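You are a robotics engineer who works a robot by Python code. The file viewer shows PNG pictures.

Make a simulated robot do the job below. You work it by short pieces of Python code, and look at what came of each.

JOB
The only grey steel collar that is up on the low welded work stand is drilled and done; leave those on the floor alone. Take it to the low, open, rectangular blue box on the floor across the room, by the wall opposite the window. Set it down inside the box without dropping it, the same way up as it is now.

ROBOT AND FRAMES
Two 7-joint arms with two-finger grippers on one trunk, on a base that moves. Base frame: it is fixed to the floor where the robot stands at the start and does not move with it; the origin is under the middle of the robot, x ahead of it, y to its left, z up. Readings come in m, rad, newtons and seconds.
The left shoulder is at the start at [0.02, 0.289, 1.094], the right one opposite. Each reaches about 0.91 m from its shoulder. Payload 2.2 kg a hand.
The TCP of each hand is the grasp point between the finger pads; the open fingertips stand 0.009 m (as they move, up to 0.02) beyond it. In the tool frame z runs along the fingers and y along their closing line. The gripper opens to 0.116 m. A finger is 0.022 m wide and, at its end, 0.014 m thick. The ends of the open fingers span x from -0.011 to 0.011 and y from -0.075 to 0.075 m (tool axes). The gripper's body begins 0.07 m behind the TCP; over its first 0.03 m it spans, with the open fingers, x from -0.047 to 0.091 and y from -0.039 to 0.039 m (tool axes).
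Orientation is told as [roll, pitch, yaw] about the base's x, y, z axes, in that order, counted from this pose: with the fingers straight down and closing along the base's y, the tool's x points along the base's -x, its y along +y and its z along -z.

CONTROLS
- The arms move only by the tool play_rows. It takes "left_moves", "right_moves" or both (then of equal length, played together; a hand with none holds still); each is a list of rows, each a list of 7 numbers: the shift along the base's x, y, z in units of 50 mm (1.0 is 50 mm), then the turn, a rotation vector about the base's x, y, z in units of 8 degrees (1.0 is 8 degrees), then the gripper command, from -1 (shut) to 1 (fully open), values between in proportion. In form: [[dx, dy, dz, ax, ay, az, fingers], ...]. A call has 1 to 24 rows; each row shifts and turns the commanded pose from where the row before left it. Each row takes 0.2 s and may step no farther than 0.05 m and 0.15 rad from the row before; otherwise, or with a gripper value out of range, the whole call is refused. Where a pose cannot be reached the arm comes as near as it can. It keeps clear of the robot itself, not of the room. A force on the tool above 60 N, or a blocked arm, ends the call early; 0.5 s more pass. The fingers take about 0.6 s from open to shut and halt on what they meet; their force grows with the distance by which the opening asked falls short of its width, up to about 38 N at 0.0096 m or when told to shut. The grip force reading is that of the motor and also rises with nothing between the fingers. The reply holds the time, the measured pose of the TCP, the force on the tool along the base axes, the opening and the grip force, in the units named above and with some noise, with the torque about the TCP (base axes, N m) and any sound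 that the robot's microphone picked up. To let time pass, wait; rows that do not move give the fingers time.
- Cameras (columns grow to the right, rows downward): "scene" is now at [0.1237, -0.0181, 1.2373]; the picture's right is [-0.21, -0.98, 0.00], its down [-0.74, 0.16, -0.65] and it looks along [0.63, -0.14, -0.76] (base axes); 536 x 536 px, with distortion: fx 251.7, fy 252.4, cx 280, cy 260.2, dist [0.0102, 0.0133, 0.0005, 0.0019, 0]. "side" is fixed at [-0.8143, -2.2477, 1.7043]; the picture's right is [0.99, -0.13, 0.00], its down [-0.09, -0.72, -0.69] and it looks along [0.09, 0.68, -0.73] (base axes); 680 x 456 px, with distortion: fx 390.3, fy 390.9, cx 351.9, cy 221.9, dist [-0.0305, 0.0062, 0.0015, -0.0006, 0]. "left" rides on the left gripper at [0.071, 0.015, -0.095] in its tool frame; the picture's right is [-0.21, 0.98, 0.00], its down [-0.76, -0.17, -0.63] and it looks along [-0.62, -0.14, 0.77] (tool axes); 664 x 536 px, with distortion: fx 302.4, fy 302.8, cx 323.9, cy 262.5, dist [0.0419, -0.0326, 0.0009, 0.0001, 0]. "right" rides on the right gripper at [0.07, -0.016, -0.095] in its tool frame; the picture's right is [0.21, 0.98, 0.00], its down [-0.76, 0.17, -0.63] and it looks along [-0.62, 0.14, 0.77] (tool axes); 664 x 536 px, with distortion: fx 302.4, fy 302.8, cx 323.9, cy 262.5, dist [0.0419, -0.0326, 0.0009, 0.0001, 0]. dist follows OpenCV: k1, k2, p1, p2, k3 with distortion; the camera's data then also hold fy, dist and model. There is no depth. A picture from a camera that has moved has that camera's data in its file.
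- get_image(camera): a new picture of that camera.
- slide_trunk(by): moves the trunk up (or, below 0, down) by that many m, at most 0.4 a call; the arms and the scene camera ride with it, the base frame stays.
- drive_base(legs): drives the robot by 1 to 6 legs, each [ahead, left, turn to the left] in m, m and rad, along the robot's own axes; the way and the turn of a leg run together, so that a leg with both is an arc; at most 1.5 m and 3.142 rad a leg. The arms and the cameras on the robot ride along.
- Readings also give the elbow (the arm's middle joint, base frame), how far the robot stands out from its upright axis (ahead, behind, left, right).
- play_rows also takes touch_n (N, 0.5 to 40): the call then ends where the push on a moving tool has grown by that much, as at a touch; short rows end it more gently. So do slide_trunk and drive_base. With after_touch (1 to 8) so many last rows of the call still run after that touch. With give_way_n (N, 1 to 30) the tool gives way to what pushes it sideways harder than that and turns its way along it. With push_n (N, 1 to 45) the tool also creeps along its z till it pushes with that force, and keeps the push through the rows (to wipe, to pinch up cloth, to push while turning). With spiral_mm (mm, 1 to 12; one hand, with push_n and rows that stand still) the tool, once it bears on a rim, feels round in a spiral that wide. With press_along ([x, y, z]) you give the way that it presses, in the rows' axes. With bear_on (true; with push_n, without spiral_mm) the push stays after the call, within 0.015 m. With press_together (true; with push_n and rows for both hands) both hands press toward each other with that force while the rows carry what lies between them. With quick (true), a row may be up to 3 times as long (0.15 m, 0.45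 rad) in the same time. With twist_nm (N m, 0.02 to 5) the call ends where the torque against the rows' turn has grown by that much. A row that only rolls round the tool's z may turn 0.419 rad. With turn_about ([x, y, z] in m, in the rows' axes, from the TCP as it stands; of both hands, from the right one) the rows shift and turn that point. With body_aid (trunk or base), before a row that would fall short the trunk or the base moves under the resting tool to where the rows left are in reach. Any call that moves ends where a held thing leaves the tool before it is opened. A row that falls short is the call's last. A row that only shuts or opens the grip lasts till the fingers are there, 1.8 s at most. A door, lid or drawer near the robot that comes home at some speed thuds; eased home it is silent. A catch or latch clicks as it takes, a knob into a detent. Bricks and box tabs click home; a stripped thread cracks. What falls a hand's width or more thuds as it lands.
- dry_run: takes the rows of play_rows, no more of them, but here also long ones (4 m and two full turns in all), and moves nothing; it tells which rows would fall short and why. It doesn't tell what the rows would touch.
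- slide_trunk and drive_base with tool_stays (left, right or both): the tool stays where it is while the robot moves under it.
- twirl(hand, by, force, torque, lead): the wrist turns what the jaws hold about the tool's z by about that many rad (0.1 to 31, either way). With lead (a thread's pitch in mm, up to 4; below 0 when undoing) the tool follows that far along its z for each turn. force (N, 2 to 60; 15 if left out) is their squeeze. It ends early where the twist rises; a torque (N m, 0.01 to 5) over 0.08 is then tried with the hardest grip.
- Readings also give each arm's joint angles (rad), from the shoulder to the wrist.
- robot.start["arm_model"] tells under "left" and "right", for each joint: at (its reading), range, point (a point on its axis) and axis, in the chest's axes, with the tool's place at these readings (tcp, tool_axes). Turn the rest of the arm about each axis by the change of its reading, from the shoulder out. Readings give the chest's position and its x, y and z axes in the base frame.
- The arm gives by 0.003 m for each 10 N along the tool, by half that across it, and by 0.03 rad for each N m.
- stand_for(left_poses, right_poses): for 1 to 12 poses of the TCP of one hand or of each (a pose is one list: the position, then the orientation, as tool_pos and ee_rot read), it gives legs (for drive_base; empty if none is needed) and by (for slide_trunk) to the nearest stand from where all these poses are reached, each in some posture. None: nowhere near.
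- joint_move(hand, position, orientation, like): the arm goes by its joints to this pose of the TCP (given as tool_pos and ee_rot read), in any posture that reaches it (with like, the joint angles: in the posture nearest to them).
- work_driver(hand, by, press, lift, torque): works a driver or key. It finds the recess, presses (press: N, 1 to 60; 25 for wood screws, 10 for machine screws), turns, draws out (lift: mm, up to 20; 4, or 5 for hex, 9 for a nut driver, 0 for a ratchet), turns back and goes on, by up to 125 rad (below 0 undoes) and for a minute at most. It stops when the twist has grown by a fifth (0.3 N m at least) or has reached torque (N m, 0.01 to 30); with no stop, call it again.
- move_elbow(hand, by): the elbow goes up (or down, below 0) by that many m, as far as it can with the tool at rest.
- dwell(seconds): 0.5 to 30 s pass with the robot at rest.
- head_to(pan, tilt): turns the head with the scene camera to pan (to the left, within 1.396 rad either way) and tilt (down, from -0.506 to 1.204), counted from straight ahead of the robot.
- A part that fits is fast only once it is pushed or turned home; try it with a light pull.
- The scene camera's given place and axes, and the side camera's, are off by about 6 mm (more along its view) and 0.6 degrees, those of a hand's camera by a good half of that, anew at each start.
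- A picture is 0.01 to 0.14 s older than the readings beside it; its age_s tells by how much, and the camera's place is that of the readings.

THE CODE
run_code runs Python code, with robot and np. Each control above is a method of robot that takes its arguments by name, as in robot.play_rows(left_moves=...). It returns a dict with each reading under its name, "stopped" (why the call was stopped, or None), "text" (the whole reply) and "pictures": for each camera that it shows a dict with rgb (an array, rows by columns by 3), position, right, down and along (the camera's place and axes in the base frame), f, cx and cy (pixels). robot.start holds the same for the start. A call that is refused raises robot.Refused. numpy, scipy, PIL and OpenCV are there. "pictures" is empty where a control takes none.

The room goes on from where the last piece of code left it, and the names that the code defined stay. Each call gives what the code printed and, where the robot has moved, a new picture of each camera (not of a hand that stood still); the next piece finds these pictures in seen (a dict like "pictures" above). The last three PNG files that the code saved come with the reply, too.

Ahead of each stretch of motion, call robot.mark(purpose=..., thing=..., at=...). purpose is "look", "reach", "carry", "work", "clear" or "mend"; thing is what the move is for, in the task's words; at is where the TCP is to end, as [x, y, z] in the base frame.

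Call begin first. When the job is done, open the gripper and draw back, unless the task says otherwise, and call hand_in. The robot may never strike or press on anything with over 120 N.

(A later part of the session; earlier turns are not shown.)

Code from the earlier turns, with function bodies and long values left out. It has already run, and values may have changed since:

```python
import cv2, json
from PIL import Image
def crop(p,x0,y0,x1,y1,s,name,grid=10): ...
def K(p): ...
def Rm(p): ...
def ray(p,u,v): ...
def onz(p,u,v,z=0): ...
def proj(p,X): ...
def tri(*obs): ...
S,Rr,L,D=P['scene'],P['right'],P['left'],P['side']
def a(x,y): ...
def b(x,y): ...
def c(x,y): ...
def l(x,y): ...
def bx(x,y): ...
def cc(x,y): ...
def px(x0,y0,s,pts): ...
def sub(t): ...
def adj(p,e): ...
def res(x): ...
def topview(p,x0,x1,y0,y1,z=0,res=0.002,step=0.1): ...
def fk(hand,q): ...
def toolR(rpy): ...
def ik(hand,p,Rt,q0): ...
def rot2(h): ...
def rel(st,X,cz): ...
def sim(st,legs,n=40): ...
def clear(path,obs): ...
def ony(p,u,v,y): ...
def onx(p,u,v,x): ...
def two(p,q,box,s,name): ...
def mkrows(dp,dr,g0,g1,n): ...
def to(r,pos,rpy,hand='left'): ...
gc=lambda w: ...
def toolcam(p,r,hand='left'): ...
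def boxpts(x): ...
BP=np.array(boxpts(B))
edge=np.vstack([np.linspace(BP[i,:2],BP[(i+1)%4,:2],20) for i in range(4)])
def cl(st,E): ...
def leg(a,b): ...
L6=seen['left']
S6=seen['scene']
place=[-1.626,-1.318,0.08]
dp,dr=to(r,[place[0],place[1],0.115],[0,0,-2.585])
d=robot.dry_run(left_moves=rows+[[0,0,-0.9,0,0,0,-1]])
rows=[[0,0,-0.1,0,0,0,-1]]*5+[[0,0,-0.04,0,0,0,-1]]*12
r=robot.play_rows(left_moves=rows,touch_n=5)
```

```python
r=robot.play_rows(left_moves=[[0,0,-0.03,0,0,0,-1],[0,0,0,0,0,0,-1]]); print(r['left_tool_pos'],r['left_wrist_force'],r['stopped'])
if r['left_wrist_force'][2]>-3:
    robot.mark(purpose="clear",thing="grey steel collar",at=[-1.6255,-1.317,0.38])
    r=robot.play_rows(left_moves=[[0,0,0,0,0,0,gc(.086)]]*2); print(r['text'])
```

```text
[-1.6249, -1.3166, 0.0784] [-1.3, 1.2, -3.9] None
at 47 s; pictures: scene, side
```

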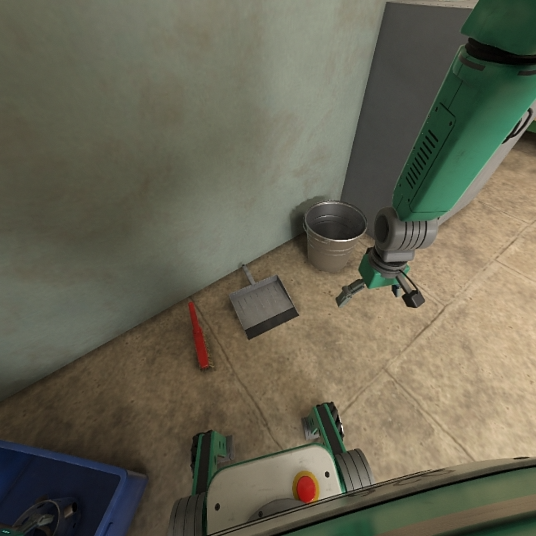

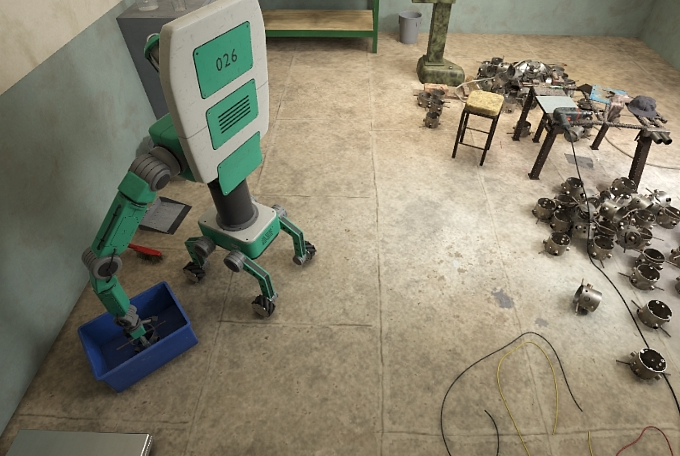

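```python
r=robot.play_rows(left_moves=[[0,0,-0.03,0,0,0,-1],[0,0,0,0,0,0,-1],[0,0,0,0,0,0,-1]]); print(r['left_tool_pos'],r['left_ee_rot'],r['left_wrist_force'],r['left_mean force'],r['left_wrist_torque'],r['stopped'])
if r['left_mean force'][2]>-2.5:
    robot.mark(purpose="clear",thing="grey steel collar",at=[-1.6255,-1.317,0.38])
    r=robot.play_rows(left_moves=[[0,0,0,0,0,0,gc(.086)]]*2); print(r['text'])
```

```text
[-1.6249, -1.3164, 0.0783] [-0.008, 0.001, -2.586] [-1.1, 2.6, 5.2] [-0.22, 0.56, 3.34] [-0.07, -0.17, 0.02] None
clock: 50.2
left_tool_pos: [-1.6256, -1.318, 0.0784]
left_ee_rot: [-0.002, 0.003, -2.586]
left_wrist_force: [-0.2, 0.0, -0.6]
left_mean force: [-0.08, 0.33, -0.42]
left_wrist_torque: [-0.01, -0.01, 0.02]
left_width: 0.084
left_grasp_force: 0.1
left_joint angles: [0.405, 0.864, 1.138, 0.864, -0.728, -0.089, 0.593]
left_elbow: [-1.5704, -1.3017, 0.6212]
right_tool_pos: [-1.3276, -0.4711, 0.5121]
right_ee_rot: [0.001, 0.001, 2.532]
right_wrist_force: [0.1, -0.3, 0.3]
right_mean force: [0.09, 0.12, -0.07]
right_wrist_torque: [0.0, 0.0, 0.01]
right_width: 0.1143
right_grasp_force: 0.0
right_joint angles: [2.206, -0.038, 0.019, 2.142, 0.182, -0.065, -0.14]
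right_elbow: [-1.2833, -0.5013, 1.0565]
left joints allow a turn about the tool's z of: [4.014, -4.014]
trunk travel left (down, up): [-0.007, 0.483]
robot x, y, heading: [-1.1663, -0.9162, 2.531]
stands out: [0.433, 0.306, 0.646, 0.348]
chest position: [-1.17, -0.9161, 0.8639]
chest axes: [[-0.8206, 0.5715, -0.0028], [-0.5715, -0.8206, -0.0023], [-0.0036, -0.0003, 1.0]]
head pan, tilt: [-0.209, 0.86]
stops so far: 1
at 50 s; pictures: scene, left, side
```

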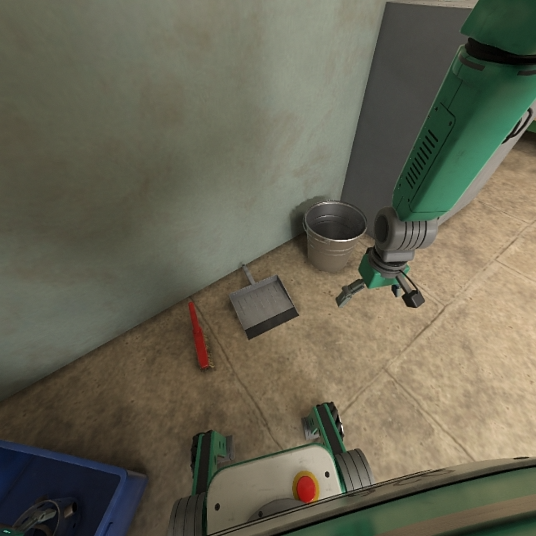

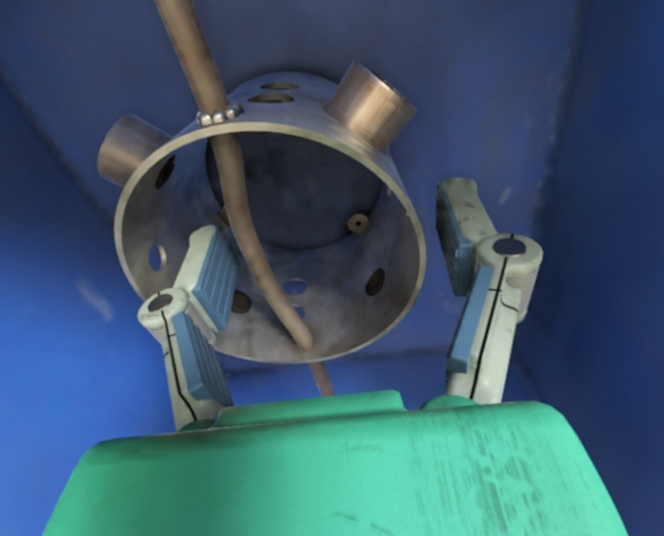

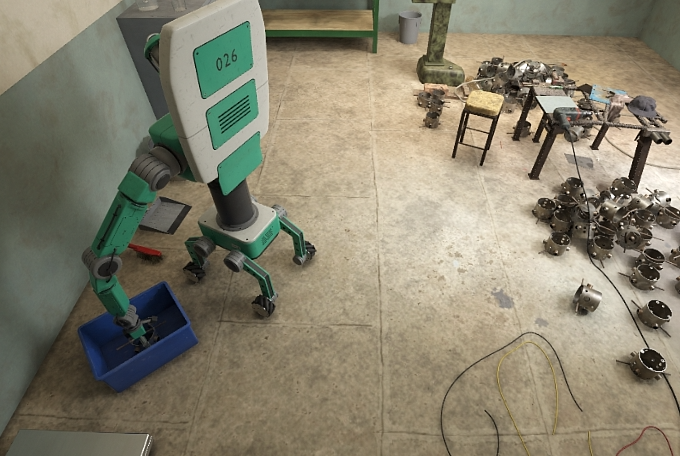

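```python
rows=mkrows([0,0,0.30],[0,0,0],gc(.086),gc(.086),11)
for i in range(4,11): rows[i][6]=1.0
r=robot.play_rows(left_moves=rows); print(r['text'])
De=robot.get_image(camera='side')['pictures']['side']
two(D,De,(60,260,220,410),4,'a.png')
two(D,De,(440,40,680,330),3,'b.png')
```

```text
clock: 52.8
left_tool_pos: [-1.6249, -1.3165, 0.3757]
left_ee_rot: [-0.003, 0.001, -2.585]
left_wrist_force: [0.2, -0.3, 0.2]
left_wrist_torque: [0.03, -0.02, -0.01]
left_width: 0.1143
left_grasp_force: 0.2
left_joint angles: [2.046, 1.019, -0.515, 2.012, -0.471, 0.229, 0.532]
left_elbow: [-1.671, -1.3047, 0.9214]
right_tool_pos: [-1.3276, -0.4711, 0.5121]
right_ee_rot: [0.001, 0.001, 2.532]
right_wrist_force: [0.5, 0.6, -0.9]
right_wrist_torque: [0.0, -0.02, -0.01]
right_width: 0.1143
right_grasp_force: 0.1
right_joint angles: [2.206, -0.038, 0.019, 2.142, 0.182, -0.063, -0.14]
right_elbow: [-1.2833, -0.5013, 1.0565]
left joints allow a turn about the tool's z of: [6.283, -4.189]
trunk travel left (down, up): [-0.007, 0.483]
robot x, y, heading: [-1.1663, -0.9162, 2.531]
stands out: [0.433, 0.306, 0.683, 0.348]
chest position: [-1.1703, -0.9161, 0.8639]
chest axes: [[-0.8206, 0.5715, -0.0031], [-0.5715, -0.8206, -0.0025], [-0.004, -0.0003, 1.0]]
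head pan, tilt: [-0.209, 0.86]
stops so far: 1
at 53 s; pictures: scene, left, side, a.png, b.png
```

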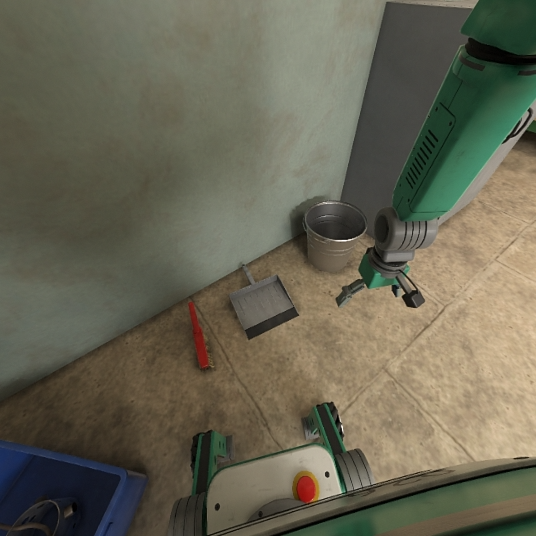

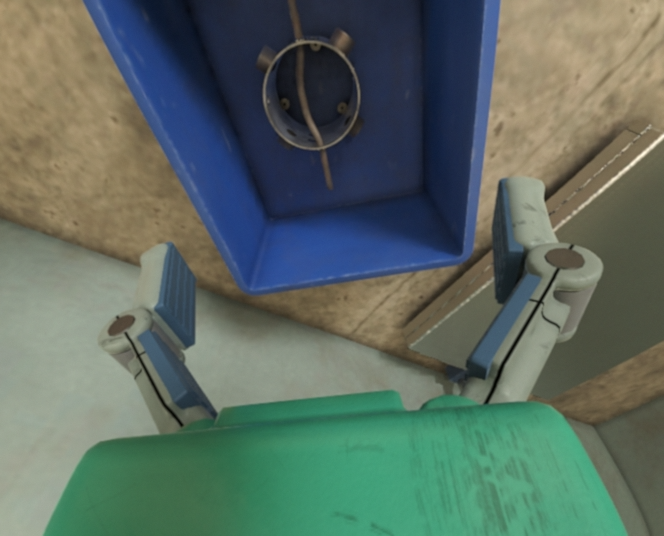

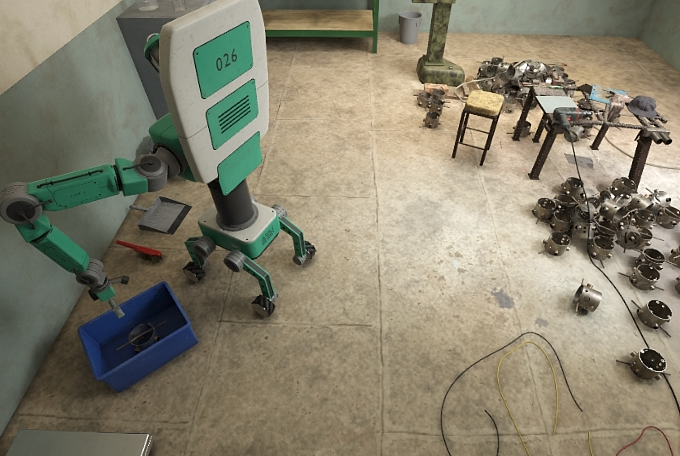

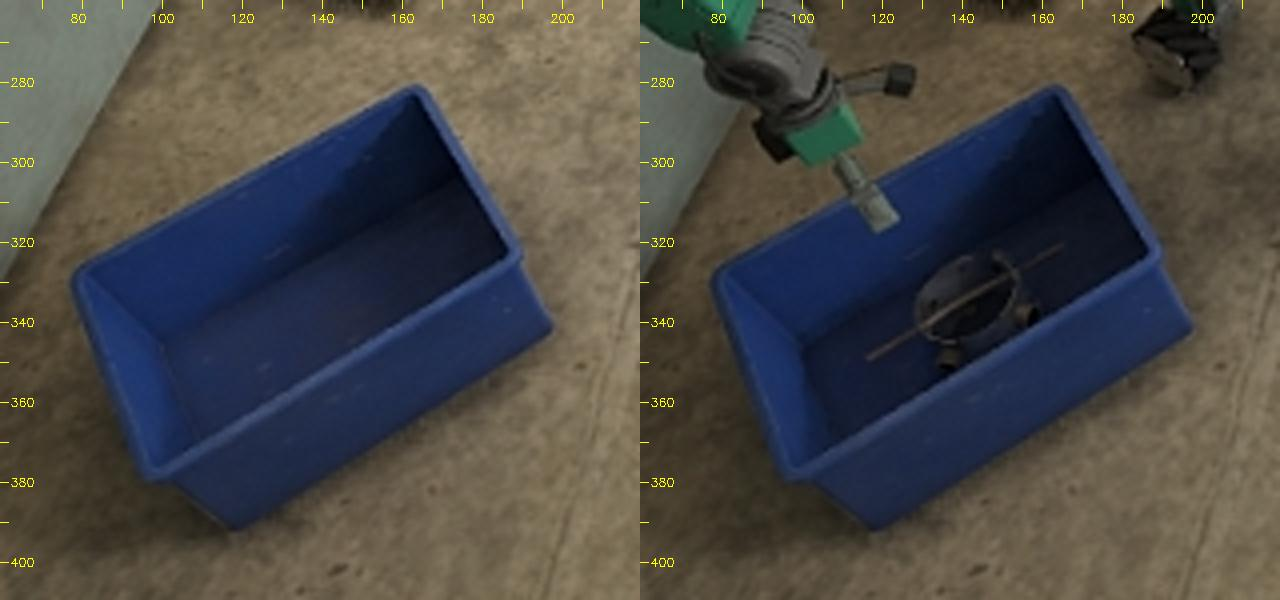

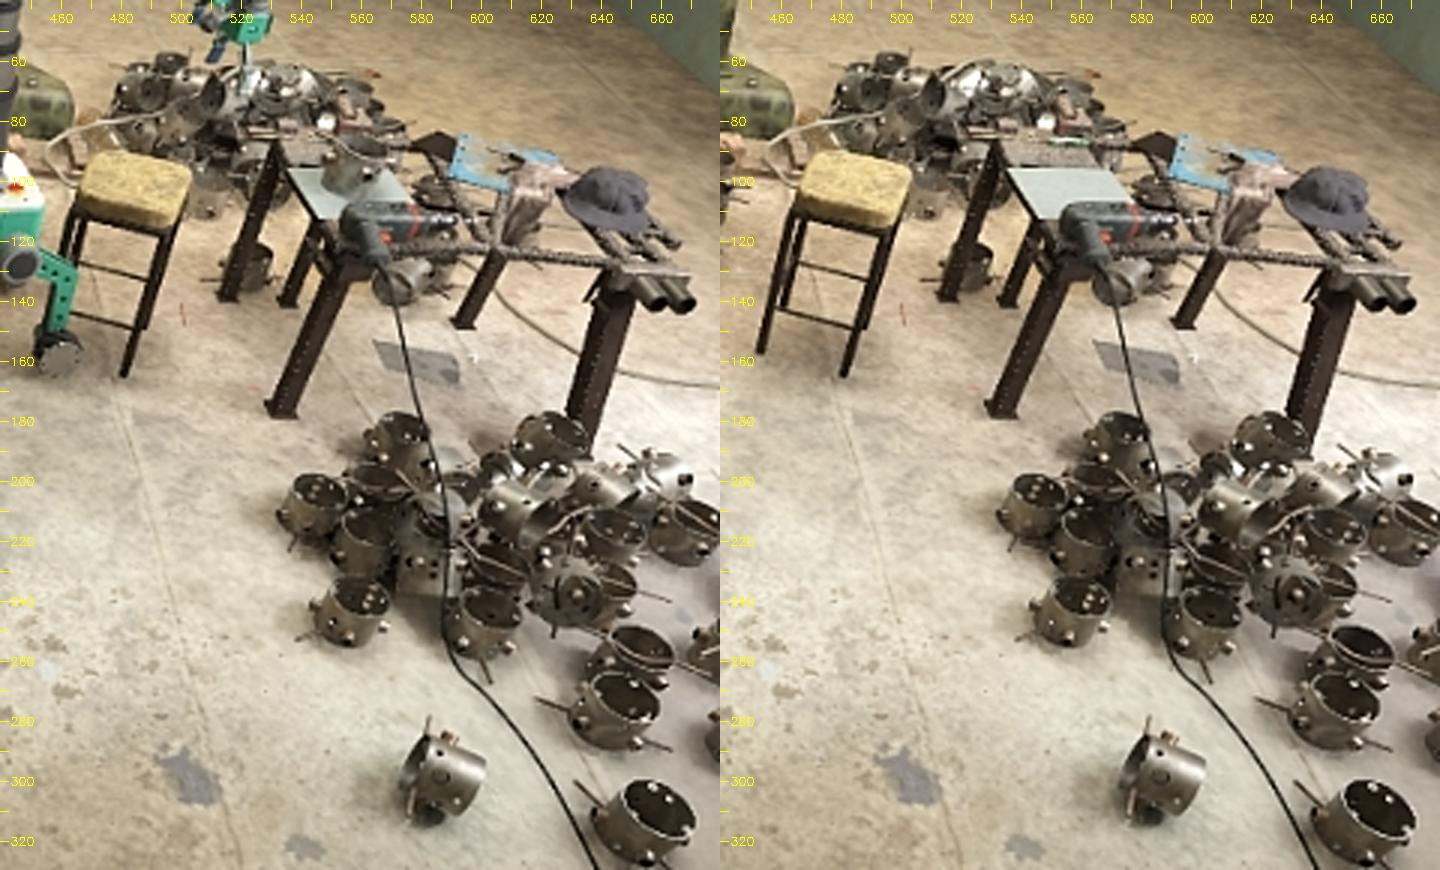

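Request:
hand_in()

```text
Handed in.
```

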